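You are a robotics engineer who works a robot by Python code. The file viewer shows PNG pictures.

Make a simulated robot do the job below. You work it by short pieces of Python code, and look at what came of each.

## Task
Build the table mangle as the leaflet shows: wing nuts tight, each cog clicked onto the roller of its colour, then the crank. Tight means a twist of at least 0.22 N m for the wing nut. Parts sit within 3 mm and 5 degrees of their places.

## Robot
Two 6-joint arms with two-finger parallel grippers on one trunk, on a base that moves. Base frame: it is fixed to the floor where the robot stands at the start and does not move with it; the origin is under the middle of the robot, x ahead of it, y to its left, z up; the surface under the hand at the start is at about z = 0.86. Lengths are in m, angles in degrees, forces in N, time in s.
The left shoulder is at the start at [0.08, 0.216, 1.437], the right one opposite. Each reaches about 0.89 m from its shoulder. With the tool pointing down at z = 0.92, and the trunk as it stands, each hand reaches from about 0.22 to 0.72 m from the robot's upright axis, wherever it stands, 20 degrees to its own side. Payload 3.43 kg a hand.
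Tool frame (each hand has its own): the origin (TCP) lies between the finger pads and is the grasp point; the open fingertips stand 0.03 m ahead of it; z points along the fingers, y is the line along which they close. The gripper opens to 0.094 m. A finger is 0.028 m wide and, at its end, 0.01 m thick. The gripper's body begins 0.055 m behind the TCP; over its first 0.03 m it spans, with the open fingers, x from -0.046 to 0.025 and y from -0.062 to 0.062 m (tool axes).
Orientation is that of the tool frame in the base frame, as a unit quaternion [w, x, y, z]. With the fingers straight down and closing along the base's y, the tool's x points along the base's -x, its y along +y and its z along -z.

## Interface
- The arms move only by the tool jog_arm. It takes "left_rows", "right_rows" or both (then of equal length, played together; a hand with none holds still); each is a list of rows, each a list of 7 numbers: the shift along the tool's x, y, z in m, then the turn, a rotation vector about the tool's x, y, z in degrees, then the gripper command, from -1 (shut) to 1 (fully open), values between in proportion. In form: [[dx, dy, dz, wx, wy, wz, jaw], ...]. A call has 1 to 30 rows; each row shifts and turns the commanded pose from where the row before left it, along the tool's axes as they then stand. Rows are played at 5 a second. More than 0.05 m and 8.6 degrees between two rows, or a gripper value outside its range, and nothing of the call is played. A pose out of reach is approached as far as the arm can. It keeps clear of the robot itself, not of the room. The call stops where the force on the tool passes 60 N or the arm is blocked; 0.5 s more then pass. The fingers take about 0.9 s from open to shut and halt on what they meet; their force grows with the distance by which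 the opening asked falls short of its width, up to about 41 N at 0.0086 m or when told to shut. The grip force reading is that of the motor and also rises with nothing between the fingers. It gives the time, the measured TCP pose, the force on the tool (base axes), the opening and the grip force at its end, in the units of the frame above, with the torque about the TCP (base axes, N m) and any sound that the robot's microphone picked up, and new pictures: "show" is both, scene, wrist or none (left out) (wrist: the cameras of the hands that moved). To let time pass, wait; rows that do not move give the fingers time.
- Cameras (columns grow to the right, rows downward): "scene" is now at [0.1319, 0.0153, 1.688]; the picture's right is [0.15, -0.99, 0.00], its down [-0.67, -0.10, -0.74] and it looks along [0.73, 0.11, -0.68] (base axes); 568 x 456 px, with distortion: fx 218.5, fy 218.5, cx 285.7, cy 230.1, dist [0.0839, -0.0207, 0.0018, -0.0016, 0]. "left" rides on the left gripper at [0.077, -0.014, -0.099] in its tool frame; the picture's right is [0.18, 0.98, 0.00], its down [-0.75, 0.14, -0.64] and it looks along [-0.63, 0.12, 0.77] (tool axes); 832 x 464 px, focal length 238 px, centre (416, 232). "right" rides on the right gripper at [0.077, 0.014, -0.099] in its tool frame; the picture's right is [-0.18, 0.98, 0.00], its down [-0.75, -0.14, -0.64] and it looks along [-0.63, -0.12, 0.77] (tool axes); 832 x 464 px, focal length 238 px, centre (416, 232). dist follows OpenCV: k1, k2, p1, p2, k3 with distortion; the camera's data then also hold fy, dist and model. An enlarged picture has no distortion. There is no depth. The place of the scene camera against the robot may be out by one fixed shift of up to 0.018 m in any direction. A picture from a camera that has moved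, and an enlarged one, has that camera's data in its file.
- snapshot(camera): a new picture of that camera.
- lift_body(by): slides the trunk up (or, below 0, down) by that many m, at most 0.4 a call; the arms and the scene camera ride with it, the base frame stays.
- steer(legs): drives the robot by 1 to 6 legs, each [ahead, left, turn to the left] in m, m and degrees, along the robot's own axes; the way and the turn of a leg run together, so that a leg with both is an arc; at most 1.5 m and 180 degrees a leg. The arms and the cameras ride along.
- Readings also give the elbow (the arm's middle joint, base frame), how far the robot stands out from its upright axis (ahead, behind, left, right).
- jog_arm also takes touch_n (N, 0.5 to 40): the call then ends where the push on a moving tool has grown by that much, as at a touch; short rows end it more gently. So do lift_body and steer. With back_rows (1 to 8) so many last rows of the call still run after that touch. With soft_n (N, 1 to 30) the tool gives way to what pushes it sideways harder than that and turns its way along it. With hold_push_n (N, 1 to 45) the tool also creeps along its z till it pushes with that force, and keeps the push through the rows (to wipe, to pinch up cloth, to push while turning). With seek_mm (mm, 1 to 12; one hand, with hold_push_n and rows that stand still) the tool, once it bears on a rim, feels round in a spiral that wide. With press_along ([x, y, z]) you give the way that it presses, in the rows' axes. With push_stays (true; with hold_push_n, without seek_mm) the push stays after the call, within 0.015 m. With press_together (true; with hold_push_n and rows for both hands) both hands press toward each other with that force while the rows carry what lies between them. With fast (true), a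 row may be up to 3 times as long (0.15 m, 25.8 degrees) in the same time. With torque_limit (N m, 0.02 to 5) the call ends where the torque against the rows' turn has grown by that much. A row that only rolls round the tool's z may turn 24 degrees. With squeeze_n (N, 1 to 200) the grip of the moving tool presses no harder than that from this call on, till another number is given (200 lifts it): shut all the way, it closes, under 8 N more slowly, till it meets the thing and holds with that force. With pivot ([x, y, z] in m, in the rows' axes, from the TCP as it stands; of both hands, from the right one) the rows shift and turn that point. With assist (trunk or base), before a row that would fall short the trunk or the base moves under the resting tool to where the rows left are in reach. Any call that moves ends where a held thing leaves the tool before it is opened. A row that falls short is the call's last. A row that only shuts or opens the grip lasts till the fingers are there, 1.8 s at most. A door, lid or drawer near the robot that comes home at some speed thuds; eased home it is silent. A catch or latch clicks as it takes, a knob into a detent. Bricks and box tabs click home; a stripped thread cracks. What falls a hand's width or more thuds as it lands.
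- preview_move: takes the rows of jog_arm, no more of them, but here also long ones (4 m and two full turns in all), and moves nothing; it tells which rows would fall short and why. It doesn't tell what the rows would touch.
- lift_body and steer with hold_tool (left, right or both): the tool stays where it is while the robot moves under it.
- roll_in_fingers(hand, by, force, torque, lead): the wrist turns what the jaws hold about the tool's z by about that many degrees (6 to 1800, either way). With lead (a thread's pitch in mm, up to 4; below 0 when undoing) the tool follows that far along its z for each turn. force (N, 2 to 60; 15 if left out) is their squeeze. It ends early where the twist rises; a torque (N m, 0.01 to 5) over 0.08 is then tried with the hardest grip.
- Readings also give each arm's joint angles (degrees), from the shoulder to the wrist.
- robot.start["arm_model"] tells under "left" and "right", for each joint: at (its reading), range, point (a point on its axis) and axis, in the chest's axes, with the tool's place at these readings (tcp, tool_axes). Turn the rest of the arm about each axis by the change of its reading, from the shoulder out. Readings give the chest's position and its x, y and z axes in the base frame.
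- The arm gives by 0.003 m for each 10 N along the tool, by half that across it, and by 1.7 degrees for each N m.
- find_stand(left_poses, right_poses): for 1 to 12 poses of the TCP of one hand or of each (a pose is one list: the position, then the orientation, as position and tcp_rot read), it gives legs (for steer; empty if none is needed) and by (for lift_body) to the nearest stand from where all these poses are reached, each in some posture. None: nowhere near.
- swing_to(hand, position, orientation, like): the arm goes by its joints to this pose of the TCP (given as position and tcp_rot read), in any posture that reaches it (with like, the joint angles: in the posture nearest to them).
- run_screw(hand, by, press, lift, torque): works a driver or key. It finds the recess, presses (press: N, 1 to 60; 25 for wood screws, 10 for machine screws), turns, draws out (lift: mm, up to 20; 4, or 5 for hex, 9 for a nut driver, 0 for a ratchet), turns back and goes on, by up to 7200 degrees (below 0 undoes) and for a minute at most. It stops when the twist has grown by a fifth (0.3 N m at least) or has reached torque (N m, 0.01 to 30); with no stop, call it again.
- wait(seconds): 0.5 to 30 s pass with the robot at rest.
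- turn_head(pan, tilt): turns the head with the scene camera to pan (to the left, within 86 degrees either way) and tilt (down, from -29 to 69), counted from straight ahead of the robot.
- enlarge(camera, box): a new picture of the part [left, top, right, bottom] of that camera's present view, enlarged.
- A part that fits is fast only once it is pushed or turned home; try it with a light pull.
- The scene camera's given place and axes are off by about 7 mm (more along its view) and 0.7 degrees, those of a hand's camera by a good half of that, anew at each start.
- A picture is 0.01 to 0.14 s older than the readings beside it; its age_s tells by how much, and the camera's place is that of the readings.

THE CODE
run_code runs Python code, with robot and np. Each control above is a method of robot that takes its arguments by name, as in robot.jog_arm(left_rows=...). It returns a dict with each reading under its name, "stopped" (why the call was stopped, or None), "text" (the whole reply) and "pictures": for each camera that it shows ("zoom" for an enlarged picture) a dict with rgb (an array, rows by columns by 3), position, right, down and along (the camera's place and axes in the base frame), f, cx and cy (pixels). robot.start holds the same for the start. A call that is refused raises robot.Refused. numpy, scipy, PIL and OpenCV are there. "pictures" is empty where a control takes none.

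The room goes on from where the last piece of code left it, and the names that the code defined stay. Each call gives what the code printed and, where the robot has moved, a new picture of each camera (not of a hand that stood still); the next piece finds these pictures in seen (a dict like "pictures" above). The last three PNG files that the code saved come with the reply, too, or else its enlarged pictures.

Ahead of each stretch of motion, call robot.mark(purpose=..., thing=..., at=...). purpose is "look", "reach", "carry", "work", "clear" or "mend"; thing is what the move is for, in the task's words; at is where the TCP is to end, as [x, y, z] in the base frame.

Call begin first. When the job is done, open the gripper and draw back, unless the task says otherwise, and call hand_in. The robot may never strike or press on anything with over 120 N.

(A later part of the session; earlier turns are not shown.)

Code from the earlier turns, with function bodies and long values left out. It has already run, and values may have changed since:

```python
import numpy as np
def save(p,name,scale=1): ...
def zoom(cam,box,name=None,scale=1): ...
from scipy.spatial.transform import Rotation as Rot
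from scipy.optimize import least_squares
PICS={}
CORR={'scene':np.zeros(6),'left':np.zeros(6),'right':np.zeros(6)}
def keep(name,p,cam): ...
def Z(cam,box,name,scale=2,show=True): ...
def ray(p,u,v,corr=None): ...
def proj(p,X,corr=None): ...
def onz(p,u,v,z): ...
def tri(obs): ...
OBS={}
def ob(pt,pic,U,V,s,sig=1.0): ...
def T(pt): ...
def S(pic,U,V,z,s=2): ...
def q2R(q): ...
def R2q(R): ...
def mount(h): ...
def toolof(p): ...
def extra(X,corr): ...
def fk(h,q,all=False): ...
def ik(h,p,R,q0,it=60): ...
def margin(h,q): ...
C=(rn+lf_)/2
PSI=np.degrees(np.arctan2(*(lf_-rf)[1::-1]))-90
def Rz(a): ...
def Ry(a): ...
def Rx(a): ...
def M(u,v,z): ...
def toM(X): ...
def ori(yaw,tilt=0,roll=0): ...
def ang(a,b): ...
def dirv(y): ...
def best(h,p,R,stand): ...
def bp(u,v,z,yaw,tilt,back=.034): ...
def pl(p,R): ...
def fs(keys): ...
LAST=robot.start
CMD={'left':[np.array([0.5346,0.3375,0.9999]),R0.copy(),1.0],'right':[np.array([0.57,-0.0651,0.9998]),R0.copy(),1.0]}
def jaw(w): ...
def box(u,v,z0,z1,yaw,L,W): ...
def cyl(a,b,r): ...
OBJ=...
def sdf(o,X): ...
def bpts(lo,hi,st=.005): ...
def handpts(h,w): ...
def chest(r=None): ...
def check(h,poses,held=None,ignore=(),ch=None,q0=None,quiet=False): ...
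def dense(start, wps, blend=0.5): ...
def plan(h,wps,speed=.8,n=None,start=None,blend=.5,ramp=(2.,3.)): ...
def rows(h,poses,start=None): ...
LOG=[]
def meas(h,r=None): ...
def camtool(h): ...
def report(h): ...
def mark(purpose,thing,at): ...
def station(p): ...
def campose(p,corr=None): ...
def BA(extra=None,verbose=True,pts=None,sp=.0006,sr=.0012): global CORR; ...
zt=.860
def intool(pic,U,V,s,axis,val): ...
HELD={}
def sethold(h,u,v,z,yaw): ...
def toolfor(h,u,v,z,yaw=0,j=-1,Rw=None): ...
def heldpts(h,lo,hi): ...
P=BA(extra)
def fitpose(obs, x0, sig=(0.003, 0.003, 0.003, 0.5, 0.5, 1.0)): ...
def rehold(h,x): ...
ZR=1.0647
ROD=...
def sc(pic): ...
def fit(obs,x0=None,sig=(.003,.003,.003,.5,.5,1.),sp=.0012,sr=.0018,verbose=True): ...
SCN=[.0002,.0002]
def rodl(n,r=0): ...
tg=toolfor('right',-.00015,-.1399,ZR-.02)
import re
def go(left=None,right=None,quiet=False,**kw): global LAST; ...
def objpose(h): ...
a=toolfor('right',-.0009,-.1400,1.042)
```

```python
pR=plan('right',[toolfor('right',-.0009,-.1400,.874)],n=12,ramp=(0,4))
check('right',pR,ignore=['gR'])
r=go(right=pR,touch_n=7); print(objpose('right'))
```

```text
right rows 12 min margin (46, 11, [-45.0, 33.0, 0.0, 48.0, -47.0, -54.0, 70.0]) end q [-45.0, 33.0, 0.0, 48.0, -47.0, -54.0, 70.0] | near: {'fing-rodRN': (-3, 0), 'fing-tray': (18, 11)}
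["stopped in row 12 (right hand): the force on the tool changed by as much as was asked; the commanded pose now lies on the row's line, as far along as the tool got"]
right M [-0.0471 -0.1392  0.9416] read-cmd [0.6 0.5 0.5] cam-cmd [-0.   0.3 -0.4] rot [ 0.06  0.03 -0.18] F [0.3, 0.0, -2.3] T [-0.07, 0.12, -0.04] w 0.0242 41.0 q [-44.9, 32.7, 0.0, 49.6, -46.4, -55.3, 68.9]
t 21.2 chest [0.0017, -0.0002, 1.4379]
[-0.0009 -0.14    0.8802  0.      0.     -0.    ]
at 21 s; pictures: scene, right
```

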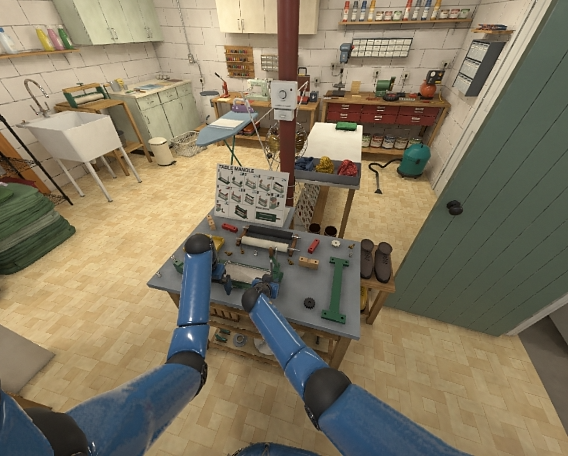

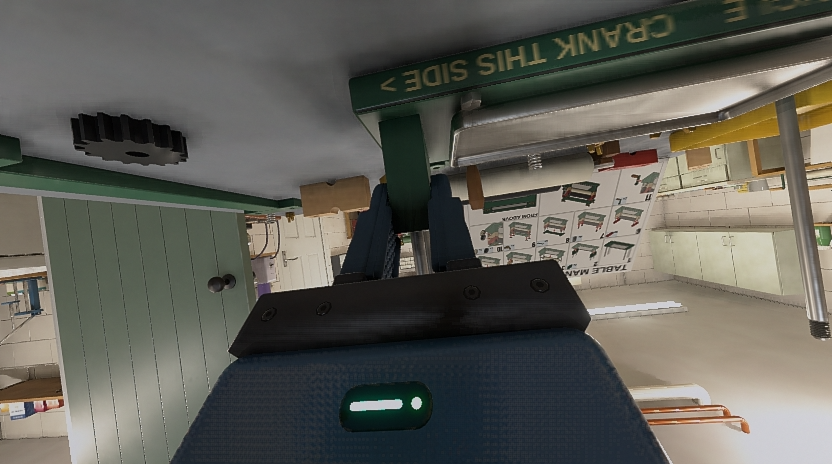

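```python
OBJ['gR']=box(0,-.14,.880,.9445,0,.09,.024)
K={'gL':('left',*bp(-.044,.269,.9225,-106,50,.045)),'gLup':('left',*bp(-.044,.269,.965,-106,50,.05)),'Lhi':('left',*bp(0,.14,1.145,0,50,.045)),'Llo':('left',*bp(0,.14,.942,0,50,.045)),
 'cream':('right',M(.19,-.03,.905),ori(0,20,90)),'black':('right',M(.28,-.03,.905),ori(0,20,90)),'rollhi':('right',M(-.01,0,1.1),ori(0,40,90)),'rolllo':('right',M(-.005,0,1.0),ori(0,20,90)),
 'wL':('left',*bp(.284,.323,.9,42,50,.045)),'wR':('right',*bp(.136,-.261,.9,89,50,.045)),'Rhi':('right',*bp(0,-.14,1.12,0,50,.045)),'Rlo':('right',*bp(0,-.14,.985,0,50,.045)),
 'rL':('left',*bp(.278,.208,.893,79,30,.045)),'rR':('right',*bp(.261,-.266,.893,-16,40,.045))}
for st_ in [(-.42,.15,0,.03),(-.42,.15,0,0),(-.42,.25,0,.03),(-.42,.25,-10,.0),(-.45,.2,0,.03),(-.42,.05,0,0),(-.42,0,0,0.02),(-.39,0,0,0.02),(-.39,.1,0,0.02)]:
    print(st_,{k:round(best(*K[k],st_)[0]) for k in K})
```

```text
(-0.42, 0.15, 0, 0.03) {'gL': 3, 'gLup': -3, 'Lhi': 11, 'Llo': 42, 'cream': 44, 'black': 39, 'rollhi': 5, 'rolllo': 22, 'wL': 36, 'wR': -99, 'Rhi': 0, 'Rlo': 22, 'rL': -99, 'rR': 61}
(-0.42, 0.15, 0, 0) {'gL': -1, 'gLup': -6, 'Lhi': 8, 'Llo': 36, 'cream': 39, 'black': 48, 'rollhi': 2, 'rolllo': 16, 'wL': 48, 'wR': -99, 'Rhi': -5, 'Rlo': 17, 'rL': -99, 'rR': 67}
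(-0.42, 0.25, 0, 0.03) {'gL': 15, 'gLup': 9, 'Lhi': 16, 'Llo': 40, 'cream': 45, 'black': 37, 'rollhi': 4, 'rolllo': 22, 'wL': -99, 'wR': -99, 'Rhi': 8, 'Rlo': 29, 'rL': -99, 'rR': 47}
(-0.42, 0.25, -10, 0.0) {'gL': 9, 'gLup': 3, 'Lhi': 9, 'Llo': 34, 'cream': 43, 'black': 20, 'rollhi': 6, 'rolllo': 16, 'wL': 46, 'wR': -99, 'Rhi': 7, 'Rlo': 26, 'rL': -99, 'rR': 44}
(-0.45, 0.2, 0, 0.03) {'gL': 10, 'gLup': 4, 'Lhi': 20, 'Llo': 48, 'cream': 47, 'black': -99, 'rollhi': 8, 'rolllo': 22, 'wL': -99, 'wR': -99, 'Rhi': 6, 'Rlo': 27, 'rL': -99, 'rR': 45}
(-0.42, 0.05, 0, 0) {'gL': -9, 'gLup': -15, 'Lhi': -4, 'Llo': 28, 'cream': 40, 'black': 41, 'rollhi': 9, 'rolllo': 14, 'wL': 57, 'wR': -99, 'Rhi': -6, 'Rlo': 16, 'rL': -99, 'rR': 65}
(-0.42, 0, 0, 0.02) {'gL': -9, 'gLup': -15, 'Lhi': -5, 'Llo': 29, 'cream': 44, 'black': 17, 'rollhi': 17, 'rolllo': 16, 'wL': 53, 'wR': 19, 'Rhi': -2, 'Rlo': 21, 'rL': -99, 'rR': 68}
(-0.39, 0, 0, 0.02) {'gL': -11, 'gLup': -18, 'Lhi': -8, 'Llo': 27, 'cream': 42, 'black': 42, 'rollhi': 13, 'rolllo': 15, 'wL': 62, 'wR': 16, 'Rhi': -4, 'Rlo': 19, 'rL': -99, 'rR': 66}
(-0.39, 0.1, 0, 0.02) {'gL': -4, 'gLup': -10, 'Lhi': 1, 'Llo': 33, 'cream': 41, 'black': 50, 'rollhi': 3, 'rolllo': 19, 'wL': 56, 'wR': -99, 'Rhi': -6, 'Rlo': 17, 'rL': -99, 'rR': 68}
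at 21 s; pictures: none, as the robot has not moved
```

```python
B=(-.46,.24,0,0)
print({k:round(best(*K[k],B)[0]) for k in K})
def ride(pose,sa,sb):
    """pose at stand sa -> the same arm posture at stand sb"""
    Ra,Rb=Rz(PSI+sa[2]),Rz(PSI+sb[2]); oa,ob_=M(sa[0],sa[1],sa[3]),M(sb[0],sb[1],sb[3])
    return (ob_+Rb@Ra.T@(pose[0]-oa),Rb@Ra.T@pose[1],pose[2])
def stand():
    o,Rb=chest(); return (*toM(o)[:2],np.degrees(np.arctan2(Rb[1,0],Rb[0,0]))-PSI,o[2]-1.4367)
def chs(s): return M(s[0],s[1],1.4367+s[3]),Rz(PSI+s[2])
print(stand())
waitB=(M(.09,-.03,1.13),ori(0,20,-90),jaw(.07))
w=ride(waitB,B,stand())
p0,R0_,_=CMD['right']
pR=[(p0,R0_,jaw(.04))]+plan('right',[(p0-R0_[:,2]*.07,R0_,jaw(.045)),w],start=(p0,R0_,jaw(.04)))
q=check('right',pR,ignore=[('fing','gR')])
for t in np.linspace(0,1,12):
    s=tuple(np.array(stand())*(1-t)+np.array(B)*t)
    check('right',[ride(w,stand(),s)],ch=chs(s),q0=q); check('left',[ride(tuple(CMD['left']),stand(),s)],ch=chs(s))
```

```text
{'gL': 11, 'gLup': 5, 'Lhi': 16, 'Llo': 43, 'cream': 43, 'black': 17, 'rollhi': 6, 'rolllo': 16, 'wL': -99, 'wR': -99, 'Rhi': 7, 'Rlo': 26, 'rL': -99, 'rR': 43}
(np.float64(-0.6437417035593499), np.float64(-0.35092252204499463), np.float64(6.008547773418622), np.float64(0.0011999999999998678))
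right rows 19 min margin (-3, 18, [8.0, 21.0, 0.0, 117.0, 3.0, -118.0, -96.0]) end q [8.0, 21.0, 0.0, 117.0, 3.0, -118.0, -96.0] | near: {'fing-rodRN': (15, 0)}
right rows 1 min margin (-3, 0, [8.0, 21.0, 0.0, 117.0, 3.0, -118.0, -96.0]) end q [8.0, 21.0, 0.0, 117.0, 3.0, -118.0, -96.0] | near: {}
left rows 1 min margin (2, 0, [15.0, 21.0, 0.0, 93.0, 0.0, -113.0, -15.0]) end q [15.0, 21.0, 0.0, 93.0, 0.0, -113.0, -15.0] | near: {}
right rows 1 min margin (-3, 0, [8.0, 21.0, 0.0, 117.0, 3.0, -118.0, -96.0]) end q [8.0, 21.0, 0.0, 117.0, 3.0, -118.0, -96.0] | near: {}
left rows 1 min margin (2, 0, [15.0, 21.0, 0.0, 93.0, 0.0, -113.0, -15.0]) end q [15.0, 21.0, 0.0, 93.0, 0.0, -113.0, -15.0] | near: {}
right rows 1 min margin (-3, 0, [8.0, 21.0, 0.0, 117.0, 3.0, -118.0, -96.0]) end q [8.0, 21.0, 0.0, 117.0, 3.0, -118.0, -96.0] | near: {}
left rows 1 min margin (2, 0, [15.0, 21.0, 0.0, 93.0, 0.0, -113.0, -15.0]) end q [15.0, 21.0, 0.0, 93.0, 0.0, -113.0, -15.0] | near: {}
right rows 1 min margin (-3, 0, [8.0, 21.0, 0.0, 117.0, 3.0, -118.0, -96.0]) end q [8.0, 21.0, 0.0, 117.0, 3.0, -118.0, -96.0] | near: {}
left rows 1 min margin (2, 0, [15.0, 21.0, 0.0, 93.0, 0.0, -113.0, -15.0]) end q [15.0, 21.0, 0.0, 93.0, 0.0, -113.0, -15.0] | near: {'body-rodLN': (2, 0)}
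right rows 1 min margin (-3, 0, [8.0, 21.0, 0.0, 117.0, 3.0, -118.0, -96.0]) end q [8.0, 21.0, 0.0, 117.0, 3.0, -118.0, -96.0] | near: {}
left rows 1 min margin (2, 0, [15.0, 21.0, 0.0, 93.0, 0.0, -113.0, -15.0]) end q [15.0, 21.0, 0.0, 93.0, 0.0, -113.0, -15.0] | near: {}
right rows 1 min margin (-3, 0, [8.0, 21.0, 0.0, 117.0, 3.0, -118.0, -96.0]) end q [8.0, 21.0, 0.0, 117.0, 3.0, -118.0, -96.0] | near: {}
left rows 1 min margin (2, 0, [15.0, 21.0, 0.0, 93.0, 0.0, -113.0, -15.0]) end q [15.0, 21.0, 0.0, 93.0, 0.0, -113.0, -15.0] | near: {}
right rows 1 min margin (-3, 0, [8.0, 21.0, 0.0, 117.0, 3.0, -118.0, -96.0]) end q [8.0, 21.0, 0.0, 117.0, 3.0, -118.0, -96.0] | near: {}
left rows 1 min margin (2, 0, [15.0, 21.0, 0.0, 93.0, 0.0, -113.0, -15.0]) end q [15.0, 21.0, 0.0, 93.0, 0.0, -113.0, -15.0] | near: {}
right rows 1 min margin (-3, 0, [8.0, 21.0, 0.0, 117.0, 3.0, -118.0, -96.0]) end q [8.0, 21.0, 0.0, 117.0, 3.0, -118.0, -96.0] | near: {}
left rows 1 min margin (2, 0, [15.0, 21.0, 0.0, 93.0, 0.0, -113.0, -15.0]) end q [15.0, 21.0, 0.0, 93.0, 0.0, -113.0, -15.0] | near: {}
right rows 1 min margin (-3, 0, [8.0, 21.0, 0.0, 117.0, 3.0, -118.0, -96.0]) end q [8.0, 21.0, 0.0, 117.0, 3.0, -118.0, -96.0] | near: {}
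left rows 1 min margin (2, 0, [15.0, 21.0, 0.0, 93.0, 0.0, -113.0, -15.0]) end q [15.0, 21.0, 0.0, 93.0, 0.0, -113.0, -15.0] | near: {}
right rows 1 min margin (-3, 0, [8.0, 21.0, 0.0, 117.0, 3.0, -118.0, -96.0]) end q [8.0, 21.0, 0.0, 117.0, 3.0, -118.0, -96.0] | near: {}
left rows 1 min margin (2, 0, [15.0, 21.0, 0.0, 93.0, 0.0, -113.0, -15.0]) end q [15.0, 21.0, 0.0, 93.0, 0.0, -113.0, -15.0] | near: {}
right rows 1 min margin (-3, 0, [8.0, 21.0, 0.0, 117.0, 3.0, -118.0, -96.0]) end q [8.0, 21.0, 0.0, 117.0, 3.0, -118.0, -96.0] | near: {}
left rows 1 min margin (2, 0, [15.0, 21.0, 0.0, 93.0, 0.0, -113.0, -15.0]) end q [15.0, 21.0, 0.0, 93.0, 0.0, -113.0, -15.0] | near: {}
right rows 1 min margin (-3, 0, [8.0, 21.0, 0.0, 117.0, 3.0, -118.0, -96.0]) end q [8.0, 21.0, 0.0, 117.0, 3.0, -118.0, -96.0] | near: {}
left rows 1 min margin (2, 0, [15.0, 21.0, 0.0, 93.0, 0.0, -113.0, -15.0]) end q [15.0, 21.0, 0.0, 93.0, 0.0, -113.0, -15.0] | near: {}
at 21 s; pictures: none, as the robot has not moved
```

```python
waitB=(M(.10,-.03,1.125),ori(0,32,-90),jaw(.07))
w=ride(waitB,B,stand())
pR=[(p0,R0_,jaw(.04))]+plan('right',[(p0-R0_[:,2]*.07,R0_,jaw(.045)),w],start=(p0,R0_,jaw(.04)))
q=check('right',pR,ignore=[('fing','gR')])
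mid=(-.6437,-.07,0,0)
def checkdrive(stands,poses=None,held={},ignore=()):
    s0=stand()
    for h in ('left','right'):
        ps=(poses or {}).get(h,tuple(CMD[h])); worst={}
        S_=[s0]+list(stands); Rm=Rz(PSI)
        q=ik(h,chest()[1].T@(ps[0]-chest()[0]),chest()[1].T@ps[1],LAST[h+'_joint angles'])[0]; pts=fk(h,q,True)[2]@chest()[1].T+chest()[0]
        parts={k:(v@ps[1].T+ps[0],0) for k,v in handpts(h,(ps[2]+1)*.047).items()}; parts['wrist']=(np.linspace(ps[0]-ps[1][:,2]*.15,ps[0]-ps[1][:,2]*.205,4),.052); parts['fore']=(np.linspace(pts[3],pts[5],16),.06)
        if h in held: parts['held']=(held[h]@ps[1].T+ps[0],0)
        for a,b in zip(S_,S_[1:]):
            for t in np.linspace(0,1,25):
                s=np.array(a)*(1-t)+np.array(b)*t; o0,R0b=chs(s0); o1,R1=chs(s)
                for k,(X,r_) in parts.items():
                    X=((X-o0)@R0b@R1.T+o1-C)@Rm
                    for n,o in OBJ.items():
                        if n in ignore: continue
                        d=sdf(o,X).min()-r_
                        if d<worst.get((k,n),.03): worst[(k,n)]=d
        print('drive',h,{k:round(v*1000) for k,v in worst.items()})
checkdrive([mid,B],{'right':w})
mark('clear','green block (right)',w[0])
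r=go(right=pR)
```

```text
right rows 19 min margin (11, 18, [8.0, 15.0, 0.0, 121.0, 5.0, -104.0, -96.0]) end q [8.0, 15.0, 0.0, 121.0, 5.0, -104.0, -96.0] | near: {'fing-rodRN': (15, 0)}
drive left {}
drive right {('fing', 'rodRN'): 27, ('fing', 'rodRF'): 13}
right M [-0.0591 -0.5608  1.129 ] read-cmd [0.5 0.2 1.8] cam-cmd [-0.6  0.   2.8] rot [ 0.36 -0.11  0.1 ] F [-0.2, -0.3, -0.1] T [-0.01, -0.02, -0.02] w 0.07 0.0 q [8.4, 15.3, 0.0, 121.1, 4.9, -104.5, -95.8]
t 26.1 chest [0.0014, -0.0003, 1.438]
at 26 s; pictures: scene, right
```

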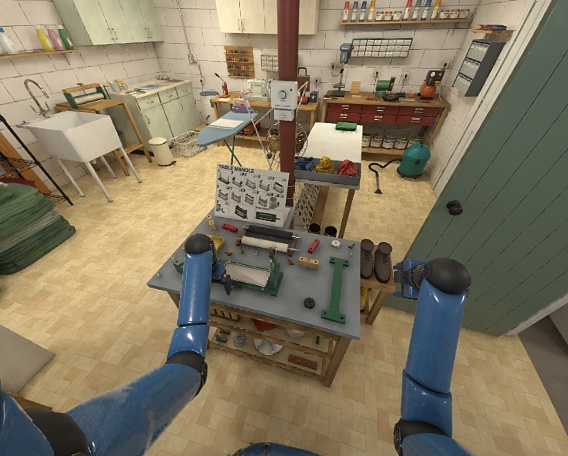

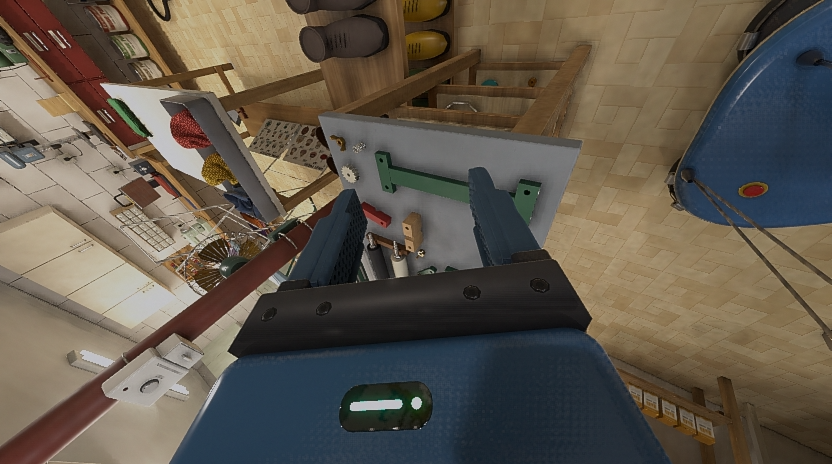

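```python
keep('r6',seen['right'],'right')
X,e=tri([('s0base',360/1.5,620/1.5),('r6',688,176)]); print(X,e)
for uv in [(668,185),(680,165),(700,120),(745,45),(790,3),(690,215),(750,227),(830,222)]: print(uv,onz(PICS['r6'],*uv,X[2]-.03),onz(PICS['r6'],*uv,.1))
print(LAST['stands out'])
```

```text
[0.2274 0.1082 0.3003] [2.3, 2.3]
(668, 185) [0.2477 0.1566 0.2703] [0.2029 0.2488 0.1   ]
(680, 165) [0.246  0.0892 0.2703] [0.2009 0.1692 0.1   ]
(700, 120) [ 0.2555 -0.037   0.2703] [0.2121 0.02   0.1   ]
(745, 45) [ 0.2494 -0.1936  0.2703] [ 0.205  -0.1651  0.1   ]
(790, 3) [ 0.2199 -0.2554  0.2703] [ 0.17   -0.2382  0.1   ]
(690, 215) [0.1615 0.254  0.2703] [0.101 0.364 0.1  ]
(750, 227) [0.0309 0.2677 0.2703] [-0.0534  0.3802  0.1   ]
(830, 222) [-0.0812  0.2194  0.2703] [-0.1858  0.323   0.1   ]
[0.617, 0.332, 0.4, 0.375]
at 26 s; pictures: none, as the robot has not moved
```

```python
def legs(stands):
    s=stand(); out=[]
    for b in stands:
        d=np.array([b[0]-s[0],b[1]-s[1],0]); th=b[2]-s[2]; k=1 if abs(th)<1e-3 else np.radians(th/2)/np.sin(np.radians(th/2))
        d=Rz(-(s[2]+th/2))@d*k; out.append([float(d[0]),float(d[1]),float(th)]); s=b
    return out
def drive(stands,**kw):
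    global LAST
    o0,R0b=chest(); r=robot.steer(legs=legs(stands),**kw); LAST=r; o1,R1=chest()
    yaw=np.degrees(np.arctan2(R1[1,0],R1[0,0])-np.arctan2(R0b[1,0],R0b[0,0])); Rr=Rz(yaw)
    for h in CMD:
        if kw.get('hold_tool') in (h,'both'): continue
        CMD[h][0]=o1+Rr@(CMD[h][0]-o0); CMD[h][1]=Rr@CMD[h][1]
    print('stopped',r['stopped'],'stand',np.round(stand(),4),r['robot x, y, heading'],'t',r['time'])
    for h in CMD: report(h)
    return r
print(legs([mid,B]))
mark('reach','green block (left)',ride(tuple(CMD['left']),stand(),B)[0])
r=drive([mid,B])
```

```text
[[0.015052130191729872, 0.2807789513558373, -6.002818195486412], [0.18370000000000003, 0.31, 0.0]]
stopped None stand [-0.4643  0.232   0.5283  0.0002] [0.2474, 0.5642, -5.5] t 30.4
left M [0.0681 0.5735 1.0012] read-cmd [2.1 0.7 3. ] cam-cmd [ 2.3 -1.5  2.4] rot [ 0.05 -0.11 -0.09] F [0.2, 0.1, 0.5] T [0.03, -0.04, -0.03] w 0.0939 0.0 q [15.0, 21.1, 0.0, 92.5, 0.0, -113.6, -15.0]
right M [ 0.1003 -0.0322  1.1275] read-cmd [ 3.6 -0.2  3.3] cam-cmd [1.8 0.3 2.4] rot [0.23 0.09 0.13] F [-1.5, 0.2, 0.1] T [0.02, 0.0, 0.0] w 0.07 0.0 q [8.4, 15.5, 0.0, 120.9, 4.7, -104.9, -96.0]
at 30 s; pictures: scene, right, left
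```

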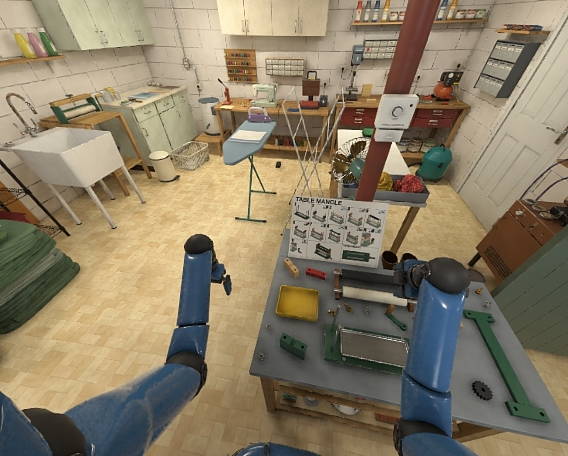

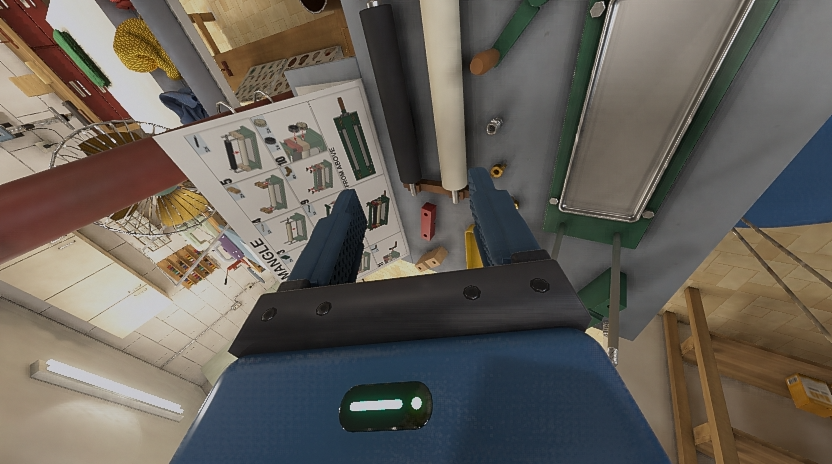

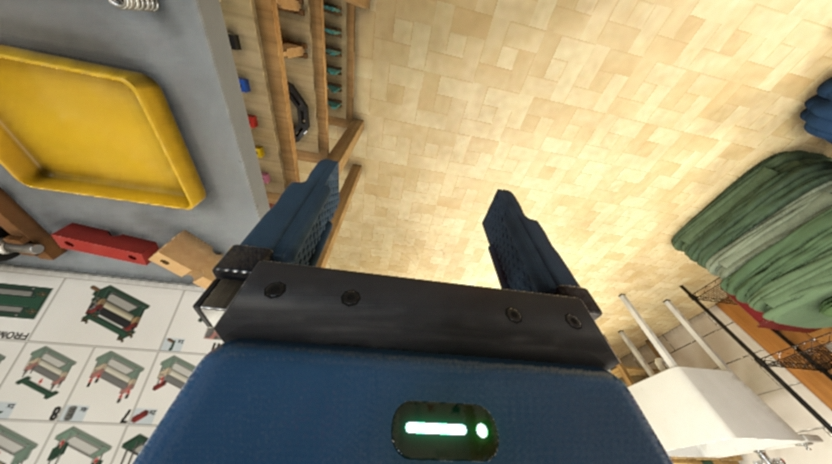

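```python
def sync(h):
    pc,Rc=camtool(h); pm,Rm=meas(h); CMD[h][0]=(pc+pm)/2
for h in CMD: sync(h)
def ZP(cam,X,w,name,show=True,marks=None):
    """enlarge round a world point; w = width of the box in the camera's pixels"""
    p=dict(robot.snapshot(camera=cam)['pictures'][cam]); p['cam']=cam; u,v=proj(p,X); H,W=p['rgb'].shape[:2]; h=w*H/W
    u=np.clip(u,w/2,W-w/2); v=np.clip(v,h/2,H-h/2)
    return Z(cam,[u-w/2,v-h/2,u+w/2,v+h/2],name,2 if cam=='scene' else 1.5,show)
def pred(pic,names=None):
    p=PICS[pic]; H,W=p['rgb'].shape[:2]; o={}
    for n in names or P:
        u,v=proj(p,P[n])
        if 0<u<W and 0<v<H: o[n]=(round(u*sc(pic)),round(v*sc(pic)))
    print(pic,o)
ZP('scene',M(-.02,.24,.92),100,'s7a'); pred('s7a')
ZP('scene',M(.21,.18,.88),110,'s7b'); pred('s7b')
Z('right',[520,170,700,380],'r7',1.5); pred('r7')
```

```text
s7a {'wn1': (915, 203), 'spL1': (98, 664), 'boltFL': (1016, 361)}
s7b {'wn1': (687, 722), 'spM': (1041, 678), 'boltFL': (778, 864)}
r7 {'wn1': (296, 122), 'spL1': (612, 545), 'boltFL': (429, 102)}
at 30 s; pictures: s7a.png, s7b.png, r7.png
```

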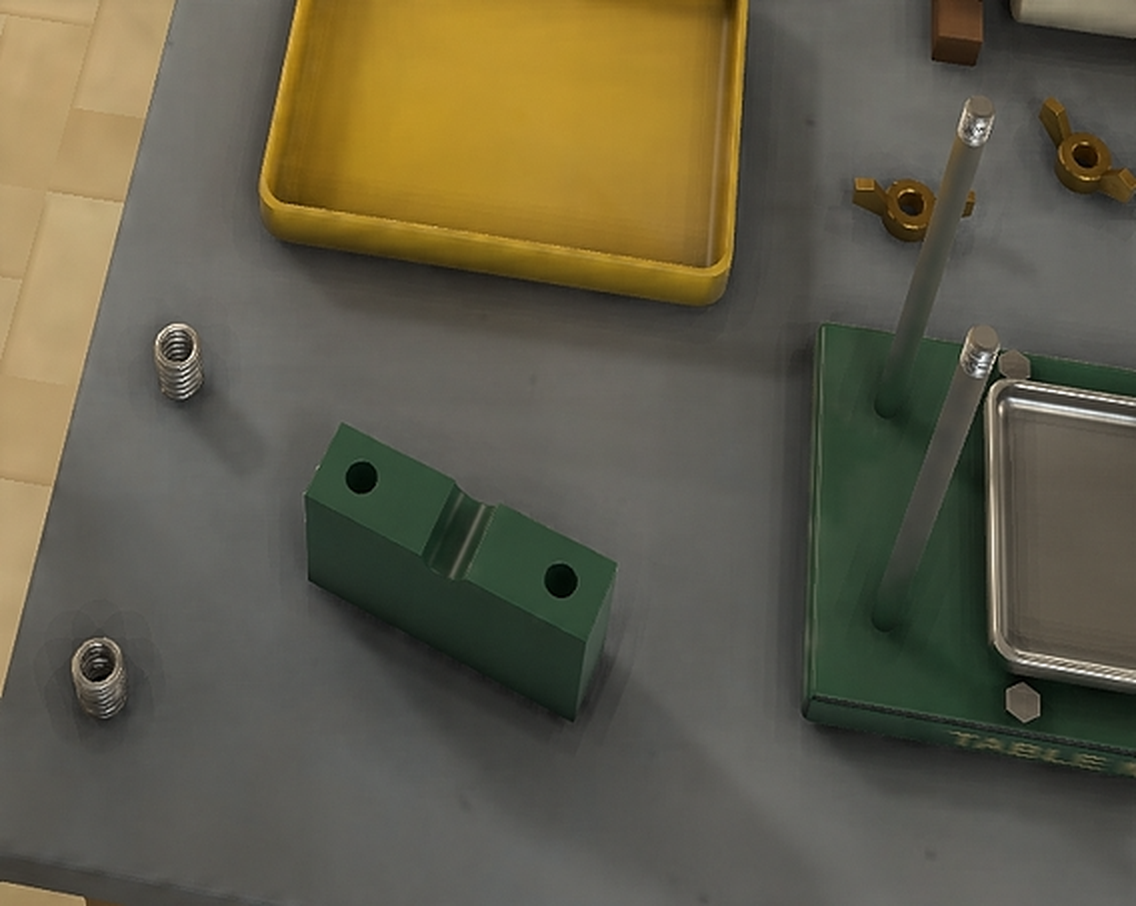

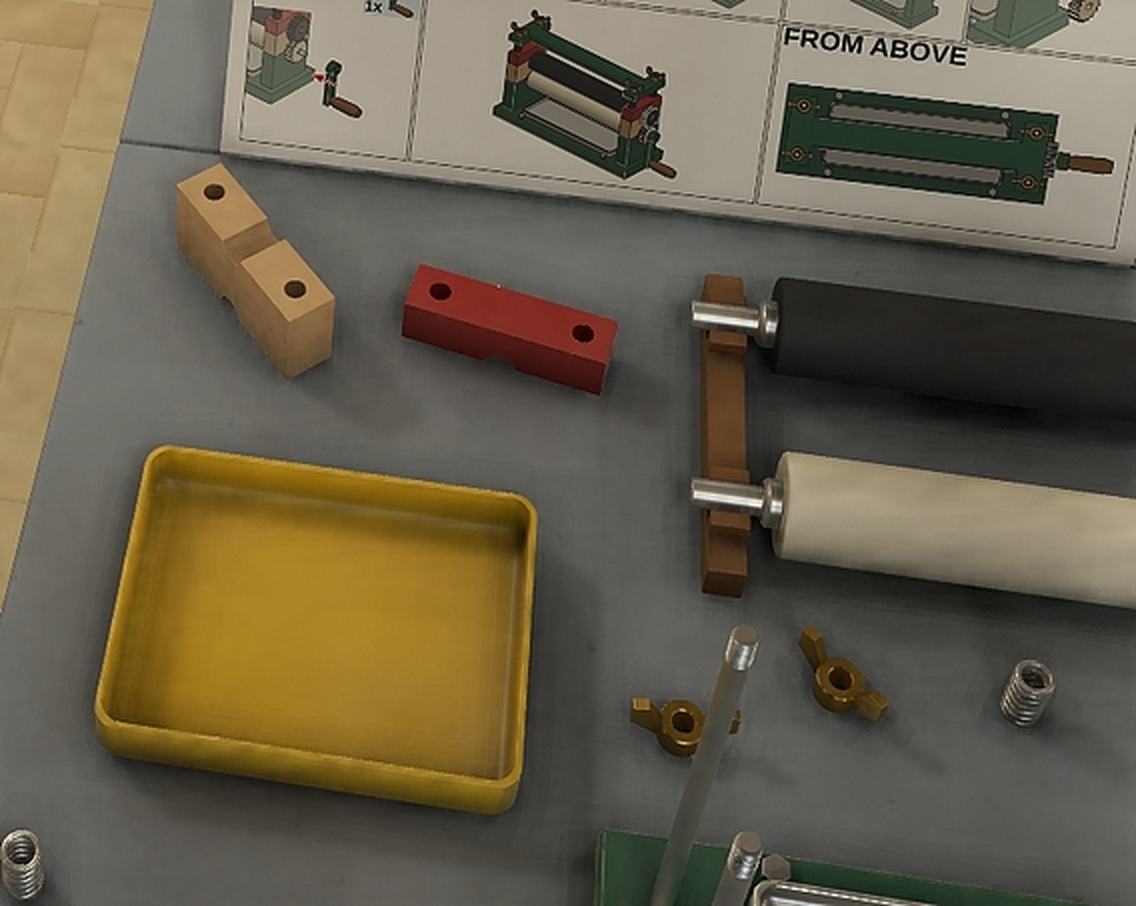

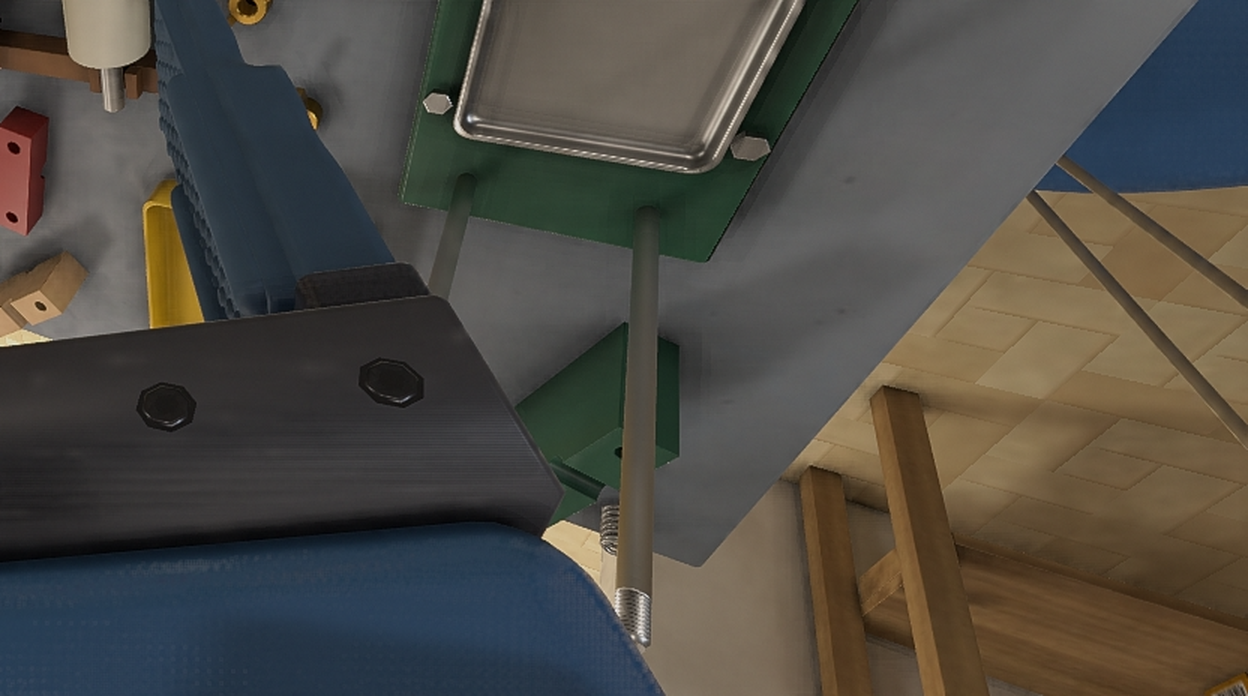

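```python
for a in [('wn1','s7a',910,203,2),('wn1','s7b',682,720,2),('spL1','s7a',98,660,2),('boltFL','s7a',1015,363,2),('boltFL','r7',437,103,1.5),('spM','s7b',1033,678,2),('boltNL','s7a',1023,702,2),('boltNL','r7',752,148,1.5),
 ('rodLFt','s7a',979,107,2),('rodLFt','s7b',743,636,2),('rodLFt','s0l',764,232,2),('rodLNt','s7a',984,337,2),('rodLNt','r7',637,641,1.5,2),
 ('gL1','s7a',361,477,2),('gL1','s0l',374,548,2),('gL2','s7a',561,580,2),('wL1','s7b',214,191,2),('wL1','s0l',745,17,2),('wL2','s7b',295,289,2),('wL2','s0l',777,95,2),('wL2','r7',40,306,1.5),
 ('rL1','s7b',440,291,2),('rL1','s0l',931,116,2),('rL1','r7',12,217,1.5),('rL2','s7b',583,334,2),('rL2','s0l',1044,156,2),('rL2','r7',14,148,1.5),
 ('wn2','s7a',1085,156,2),('wn2','s0m',326,434,2),('wn2','r7',248,5,1.5),('spL2','s7a',177,342,2),('spL2','s0l',329,491,2),
 ('creamL','s7b',693,490,2,2),('creamL','s0m',252,280,2,2),('creamL','r7',114,107,1.5,2),('blackL','s7b',693,312,2,2),('blackL','s0m',333,147,2,2),
 ('creamR','s0m',1013,425,2,2),('creamR','r4a',407,254,1.5,2),('blackR','s0m',1025,271,2,2),('blackR','r4a',525,406,1.5,2)]: ob(*a)
def BA(extra=None,verbose=True,pts=None,sp=.001,sr=.0016):
    global CORR
    names=[n for n in (pts or OBS) if len(OBS[n])>=2]
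    sts=sorted({station(PICS[pic]) for n in names for pic in OBS[n]}); cams=['scene','left','right']+sts; nc=6*len(cams)
    X0=np.array([T(n)[0] for n in names])
    x0=np.r_[np.concatenate([CORR.get(c,np.zeros(6)) for c in cams]),X0.ravel()]
    sg=np.r_[[.009,.009,.011],[.008]*3,[.003]*3,[.005]*3,[.003]*3,[.005]*3,np.concatenate([([.0002]*3+[.0002]*3) if s[0]=='scene' and s[1]<.135 and s[2]<.02 else ([sp]*3+[sr]*3) for s in sts])]
    bypic={}
    for i,n in enumerate(names):
        for pic,(u,v,s) in OBS[n].items():
            p=PICS[pic]; d=np.linalg.norm(X0[i]-p['position']); bypic.setdefault(pic,[]).append((i,u,v,np.hypot(s*1.2,p['f']*0.0002/d)))
    bypic={k:np.array(v) for k,v in bypic.items()}
    def f(x):
        corr={c:x[6*i:6*i+6] for i,c in enumerate(cams)}; X=x[nc:].reshape(-1,3); r=[x[:nc]/sg]
        for pic,a in bypic.items(): r.append(((proj(PICS[pic],X[a[:,0].astype(int)],corr)-a[:,1:3])/a[:,3:]).ravel())
        if extra: r.append(extra(dict(zip(names,X)),{c:corr[c] for c in cams[:3]}))
        return np.concatenate(r)
    s=least_squares(f,x0,loss='soft_l1',f_scale=2,x_scale=1e-3,max_nfev=30)
    CORR.update({c:s.x[6*i:6*i+6].copy() for i,c in enumerate(cams)})
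    if verbose:
        for i,c in enumerate(cams): print(c if i<3 else (c[0],*[float(a) for a in c[1:4]]),np.round(CORR[c][:3]*1000,1),np.round(np.degrees(CORR[c][3:]),2))
        print('cost',s.cost,len(s.fun)-len(s.x))
    return dict(zip(names,s.x[nc:].reshape(-1,3)))
P=BA(extra)
for pt in ['rodRNt','rodRFt','rodLNt','rodLFt','boltNL','boltFL','boltNR','gL1','wL1','wL2','rL1','rL2','wn1','wn2','spL1','spL2','spM','creamL','creamR','blackL','blackR','gRc1','gRf']: print(pt,toM(P[pt]),T(pt)[1])
print(toM(S('s7a',561,580,P['gL1'][2])))
```

```text
scene [ 0.5  8.3 -5. ] [ 0.29 -0.2  -0.41]
left [-1.4 -0.2  2.9] [-0.23 -0.01 -0.01]
right [ 1.9 -0.2 -3.1] [ 0.11  0.03 -0.12]
('left', 0.4574, 0.3237, 1.0993) [-0.1  0.   0.9] [ 0.04 -0.01 -0.03]
('left', 0.4576, 0.3238, 1.0993) [-0.2 -0.3  0.3] [-0.01 -0.01 -0.02]
('right', 0.4924, -0.0512, 1.0988) [0.8 0.6 1.3] [-0.04  0.04 -0.01]
('right', 0.4933, 0.1719, 1.1392) [-0.7 -0.4 -1.2] [-0.    0.03 -0.01]
('right', 0.5004, 0.0379, 0.9582) [-0.7  0.4 -1.5] [-0.05 -0.05  0.06]
('right', 0.5359, 0.0308, 0.9255) [ 0.  -0.1 -0.4] [-0.    0.01 -0.01]
('right', 0.7039, 0.1676, 1.2041) [ 1.2 -0.2  0.6] [-0.01  0.   -0.04]
('scene', 0.1318, 0.0152, 1.688) [0. 0. 0.] [ 0. -0.  0.]
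('scene', 0.1319, 0.0153, 1.688) [ 0. -0. -0.] [-0. -0. -0.]
('scene', 0.1325, 0.0153, 1.6879) [-0.  0. -0.] [0. 0. 0.]
('scene', 0.3739, 0.5629, 1.6882) [-0.6 -0.3  0.5] [-0.09  0.03  0.07]
cost 39.41652198254771 138
rodRNt [-0.0326 -0.1399  1.0647] [0.2, 0.3, 0.1]
rodRFt [ 0.0317 -0.1395  1.0644] [0.1, 0.1, 0.1, 0.1]
rodLNt [-0.0326  0.1399  1.0632] [0.5, 0.5]
rodLFt [0.0314 0.1407 1.063 ] [0.1, 0.4, 0.3]
boltNL [-0.0507  0.0998  0.8835] [0.1, 0.3, 0.3]
boltFL [0.0502 0.0999 0.8837] [0.3, 0.4, 0.2, 0.2]
boltNR [-0.0505 -0.1001  0.8831] [0.5, 0.3, 0.2]
gL1 [-0.0367  0.2981  0.925 ] [0.2, 0.2]
wL1 [0.3082 0.3449 0.9013] [0.1, 0.1]
wL2 [0.2608 0.3019 0.9011] [0.2, 0.1, 0.2]
rL1 [0.2843 0.2402 0.8826] [0.1, 0.1, 0.2]
rL2 [0.2714 0.1773 0.8833] [0.2, 0.3, 0.2]
wn1 [0.1066 0.1318 0.8707] [0.5, 0.2, 0.2, 0.4]
wn2 [0.1346 0.0717 0.8699] [0.1, 0.3, 0.2]
spL1 [-0.0853  0.3688  0.8836] [0.3, 0.1, 0.4]
spL2 [0.0112 0.3667 0.8842] [0.3, 0.3]
spM [0.1389 0.0021 0.8848] [0.3, 0.1, 0.3, 0.4]
creamL [0.1984 0.1308 0.8859] [0.7, 1.1, 0.4]
creamR [ 0.2014 -0.2068  0.8835] [0.6, 0.6]
blackL [0.2875 0.1313 0.8869] [0.7, 0.7]
blackR [ 0.2936 -0.1924  0.8822] [0.5, 0.5]
gRc1 [ 0.0005 -0.3012  0.8599] [0.1, 0.1, 0.1]
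gRf [ 0.0769 -0.2963  0.925 ] [0.2, 0.2]
[-0.0555  0.2369  0.925 ]
at 30 s; pictures: none, as the robot has not moved
```

```python
OBJ['gL']=box(-.0461,.2675,zt,.9245,72.9,.09,.024)
WID={'left':0,'right':0}
_handpts=handpts
def handpts(h,w): return _handpts(h,max(w,WID[h]))
g,Rg=bp(-.0461,.2675,.9232,-107.1,50,.0462)
pL=plan('left',[(g-Rg[:,2]*.075+[0,0,-.005],Rg,jaw(.05),.35),(g,Rg,jaw(.046))],ramp=(2,4))
check('left',pL); print(robot.preview_move(left_rows=rows('left',pL))['text'])
```

```text
left rows 22 min margin (2, 17, [9.0, 9.0, 0.0, 89.0, 49.0, -113.0, -97.0]) end q [1.0, 7.0, 0.0, 84.0, 49.0, -105.0, -101.0] | near: {'fing-gL': (11, 21)}
every row is in reach
at 30 s; pictures: scene
```

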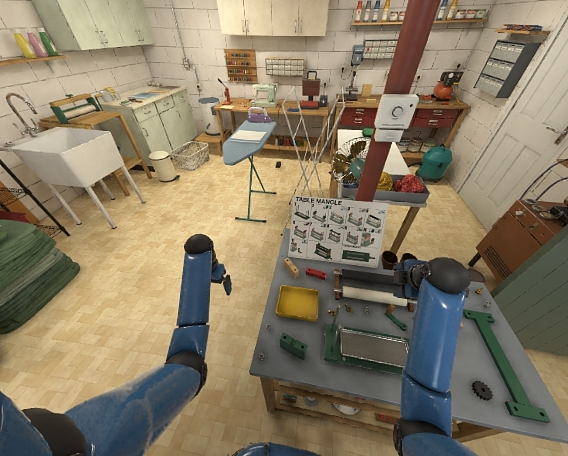

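```python
pL=plan('left',[(g-Rg[:,2]*.075+[0,0,-.022],Rg,jaw(.05),.35),(g,Rg,jaw(.046))],ramp=(2,4))
check('left',pL)
mark('reach','green block (left)',g)
r=go(left=pL)
p=Z('left',[330,90,520,260],'l8',1.5)
```

```text
left rows 21 min margin (2, 0, [15.0, 21.0, 0.0, 93.0, 1.0, -113.0, -16.0]) end q [1.0, 7.0, 0.0, 84.0, 49.0, -105.0, -101.0] | near: {'fing-gL': (11, 20)}
left M [-0.0315  0.3155  0.9223] read-cmd [ 2.8  2.5 -2.1] cam-cmd [ 1.4  3.7 -0.9] rot [-0.26  0.08 -0.09] F [0.4, -0.2, 0.5] T [-0.01, 0.02, 0.01] w 0.0462 0.1 q [1.5, 7.1, 0.0, 84.2, 48.9, -105.5, -101.5]
t 35.0 chest [0.2454, 0.5633, 1.4375]
at 35 s; pictures: scene, left, l8.png
```

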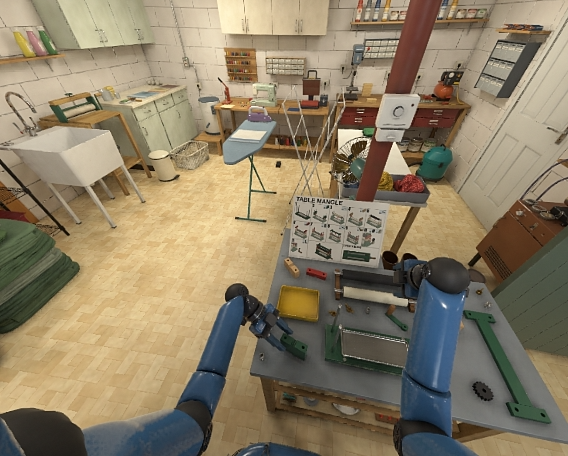

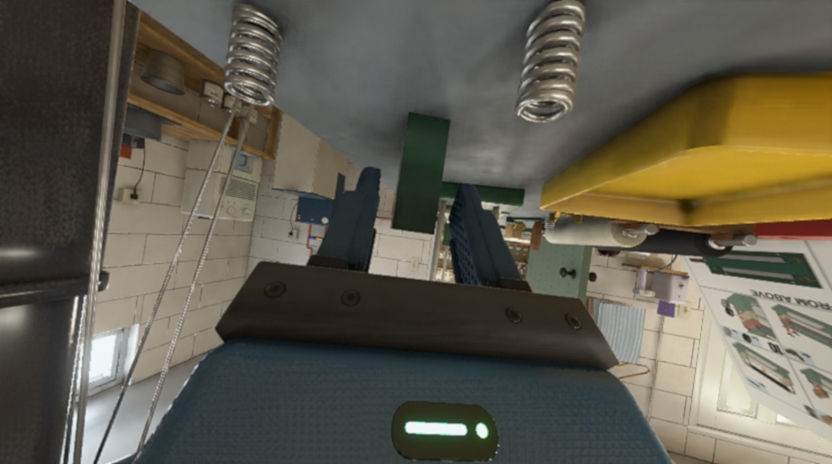

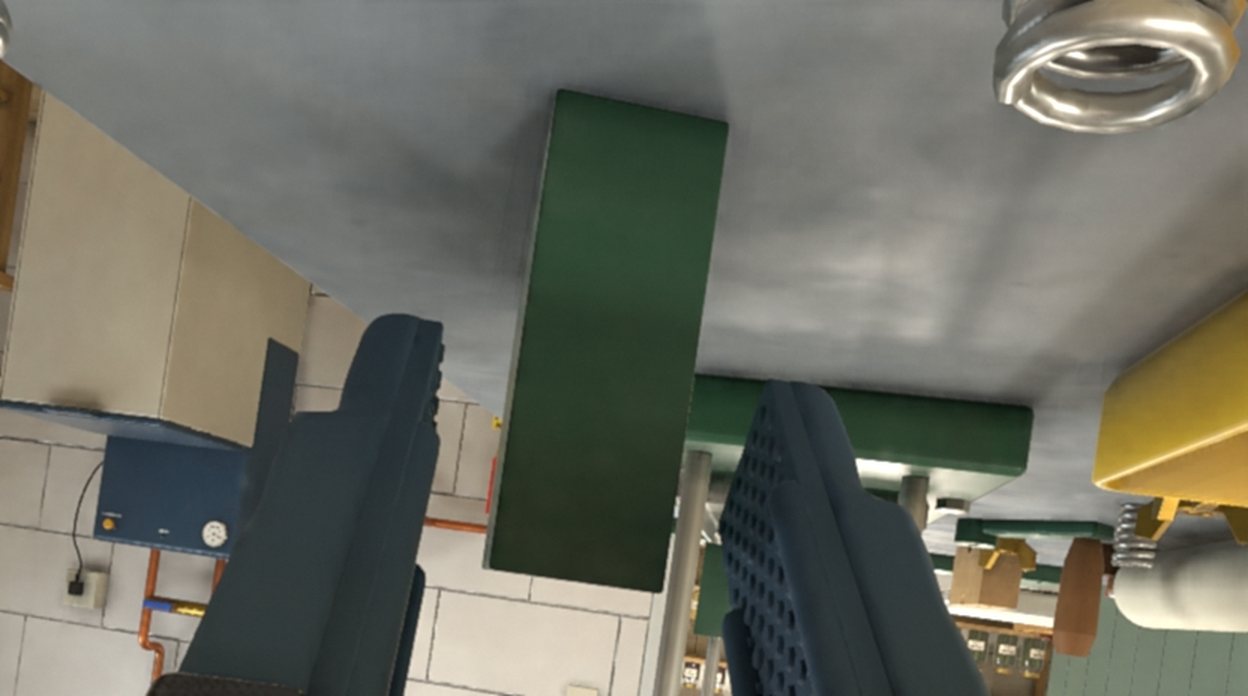

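```python
def truetool(pic):
    p=PICS[pic]; t,R=toolof(p); s=CORR.get(station(p),np.zeros(6)); dR=Rot.from_rotvec(s[3:]).as_matrix(); c=np.array(p['position'])
    return c+s[:3]+dR@(t-c),dR@R
BW=.0118
x=fit([('p',[-.045,-BW,0],'l8',559,90),('p',[-.045,BW,0],'l8',728,122),('p',[-.045,-BW,.0642],'l8',490,568),('p',[-.045,BW,.0642],'l8',662,591)],[-.0461,.2675,.8603,0,0,-107.1],sig=(.0003,.0003,.0003,.05,.05,.2),sp=.002)
t,R=truetool('l8'); print('true-wanted mm',(t-g)*1e3,'tool axes',Rg.T@(t-g)*1e3,np.degrees(Rot.from_matrix(R@Rg.T).as_rotvec()))
```

```text
pose [  -0.0461    0.2675    0.8603   -0.0032    0.0019 -107.0818] sd [0.3 0.3 0.3] [0.05 0.05 0.2 ]
 res [ 1.   0.5 -0.9 -0.8  0.3  0.7 -0.5 -0.3]
  left [ 1.6  1.5 -1.4] [ 0.   -0.02  0.  ]
true-wanted mm [ 2.9793  5.2229 -2.2975] tool axes [ 5.5994  0.6909 -3.0989] [-0.2536  0.0591 -0.09  ]
at 35 s; pictures: none, as the robot has not moved
```

```python
def setcmd(h,pic):
    t,R=truetool(pic); CMD[h][0]=t; CMD[h][1]=R
setcmd('left','l8')
r=go(left=[(g,Rg,jaw(.036)),(g,Rg,jaw(.030)),(g,Rg,-1)])
p=Z('left',[330,90,520,260],'l9',1.5)
```

```text
left M [-0.0346  0.3096  0.9246] read-cmd [-0.4 -1.8 -0.4] cam-cmd [-2.3 -1.8  1.4] rot [0.4  0.12 0.06] F [1.7, -0.2, -0.1] T [0.07, -0.06, -0.03] w 0.0239 40.6 q [0.6, 6.5, 0.0, 85.8, 48.5, -105.3, -100.1]
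t 36.6 chest [0.2458, 0.5633, 1.4375]
at 37 s; pictures: scene, left, l9.png
```

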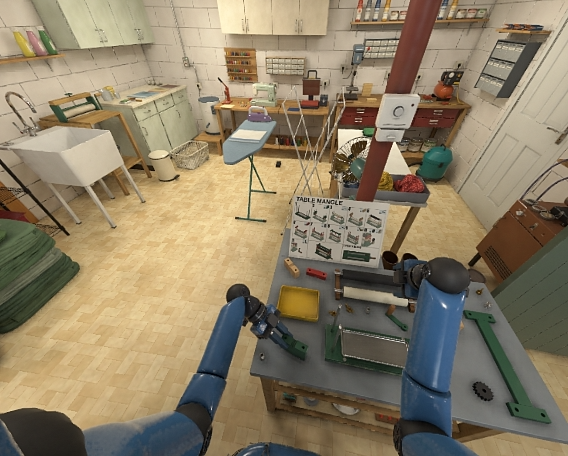

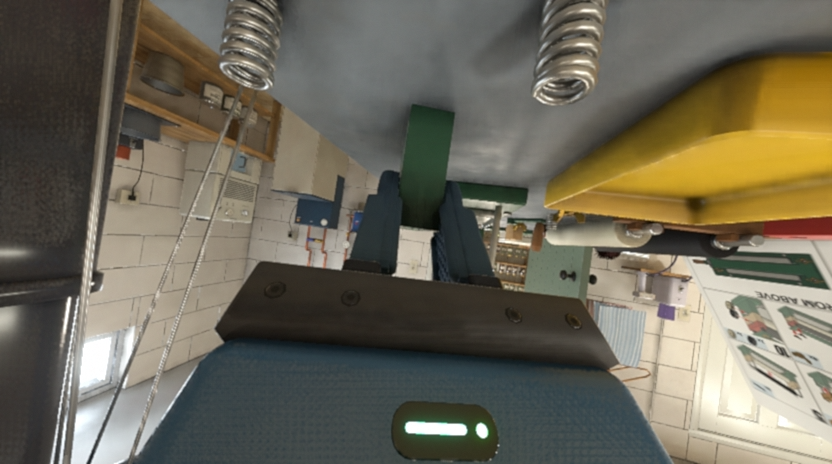

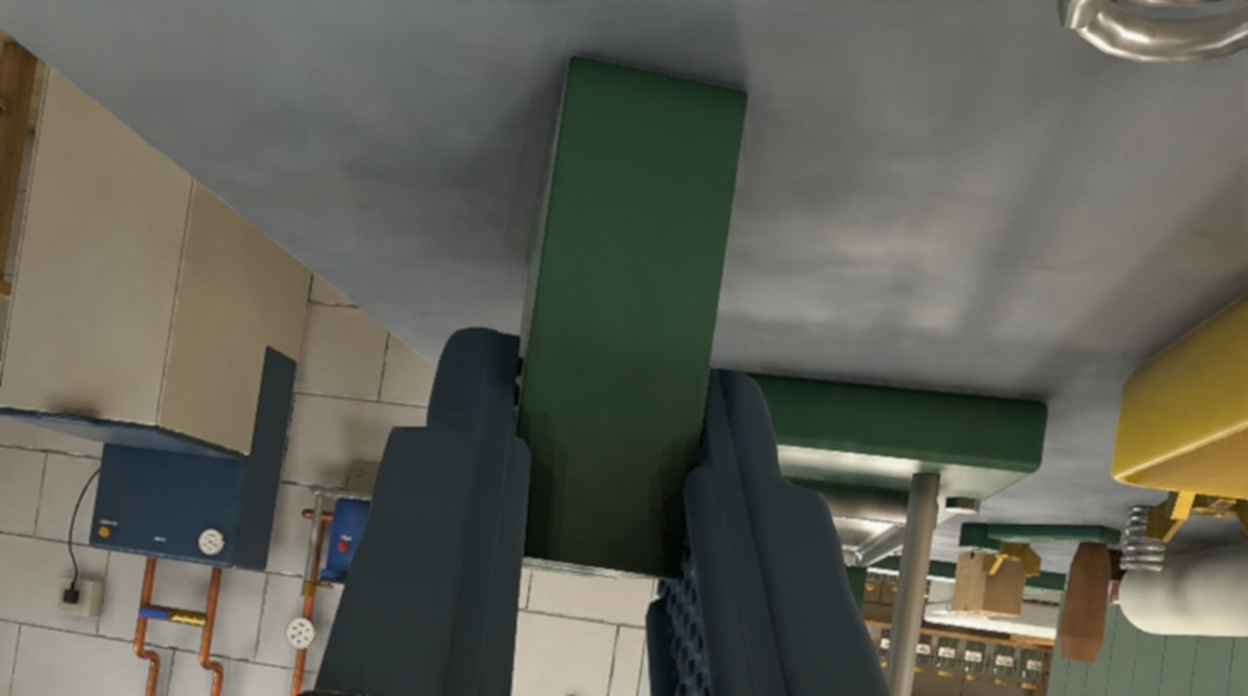

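```python
WID['left']=.024
sethold('left',-.0461,.2675,zt,-107.1)
for k,v in {'RN':(-.0324,-.1399),'RF':(.0317,-.1397),'LN':(-.0325,.1401),'LF':(.0316,.1404)}.items(): ROD[k]=np.array(v)
ZR=1.0642
tg=toolfor('left',-.0005,.1402,ZR+.005,Rw=Rz(PSI)@Ry(-.3))
pL=plan('left',[toolfor('left',-.046,.268,zt+.05,-100),toolfor('left',-.03,.27,ZR+.01,-45),toolfor('left',-.003,.15,ZR+.03,-3),tg],ramp=(2,4))
HP=heldpts('left',[-.045,-.012,0],[.045,.012,.064])
check('left',pL,held=HP,ignore=['gL']); print(robot.preview_move(left_rows=rows('left',pL))['text'])
```

```text
left rows 19 min margin (2, 11, [-30.0, -10.0, 0.0, 145.0, 3.0, -85.0, -2.0]) end q [-61.0, 9.0, 0.0, 122.0, -42.0, -97.0, 42.0] | near: {'held-rodLN': (5, 18), 'held-rodLF': (5, 18), 'held-table': (10, 0)}
left hand would fall short: row 16, 17, 18, 19 (row 16: the arm would meet the robot's body; short by 0.004 m and 1.0 degrees; no clear posture reaches the last pose from here; it does with the base -0.1 m ahead and 0.0 to the left; it does with the tool turned by [-10.0, 1.0, -12.0] degrees about the base axes; with assist the robot looks for a place from which the rows are in reach)
at 37 s; pictures: scene
```

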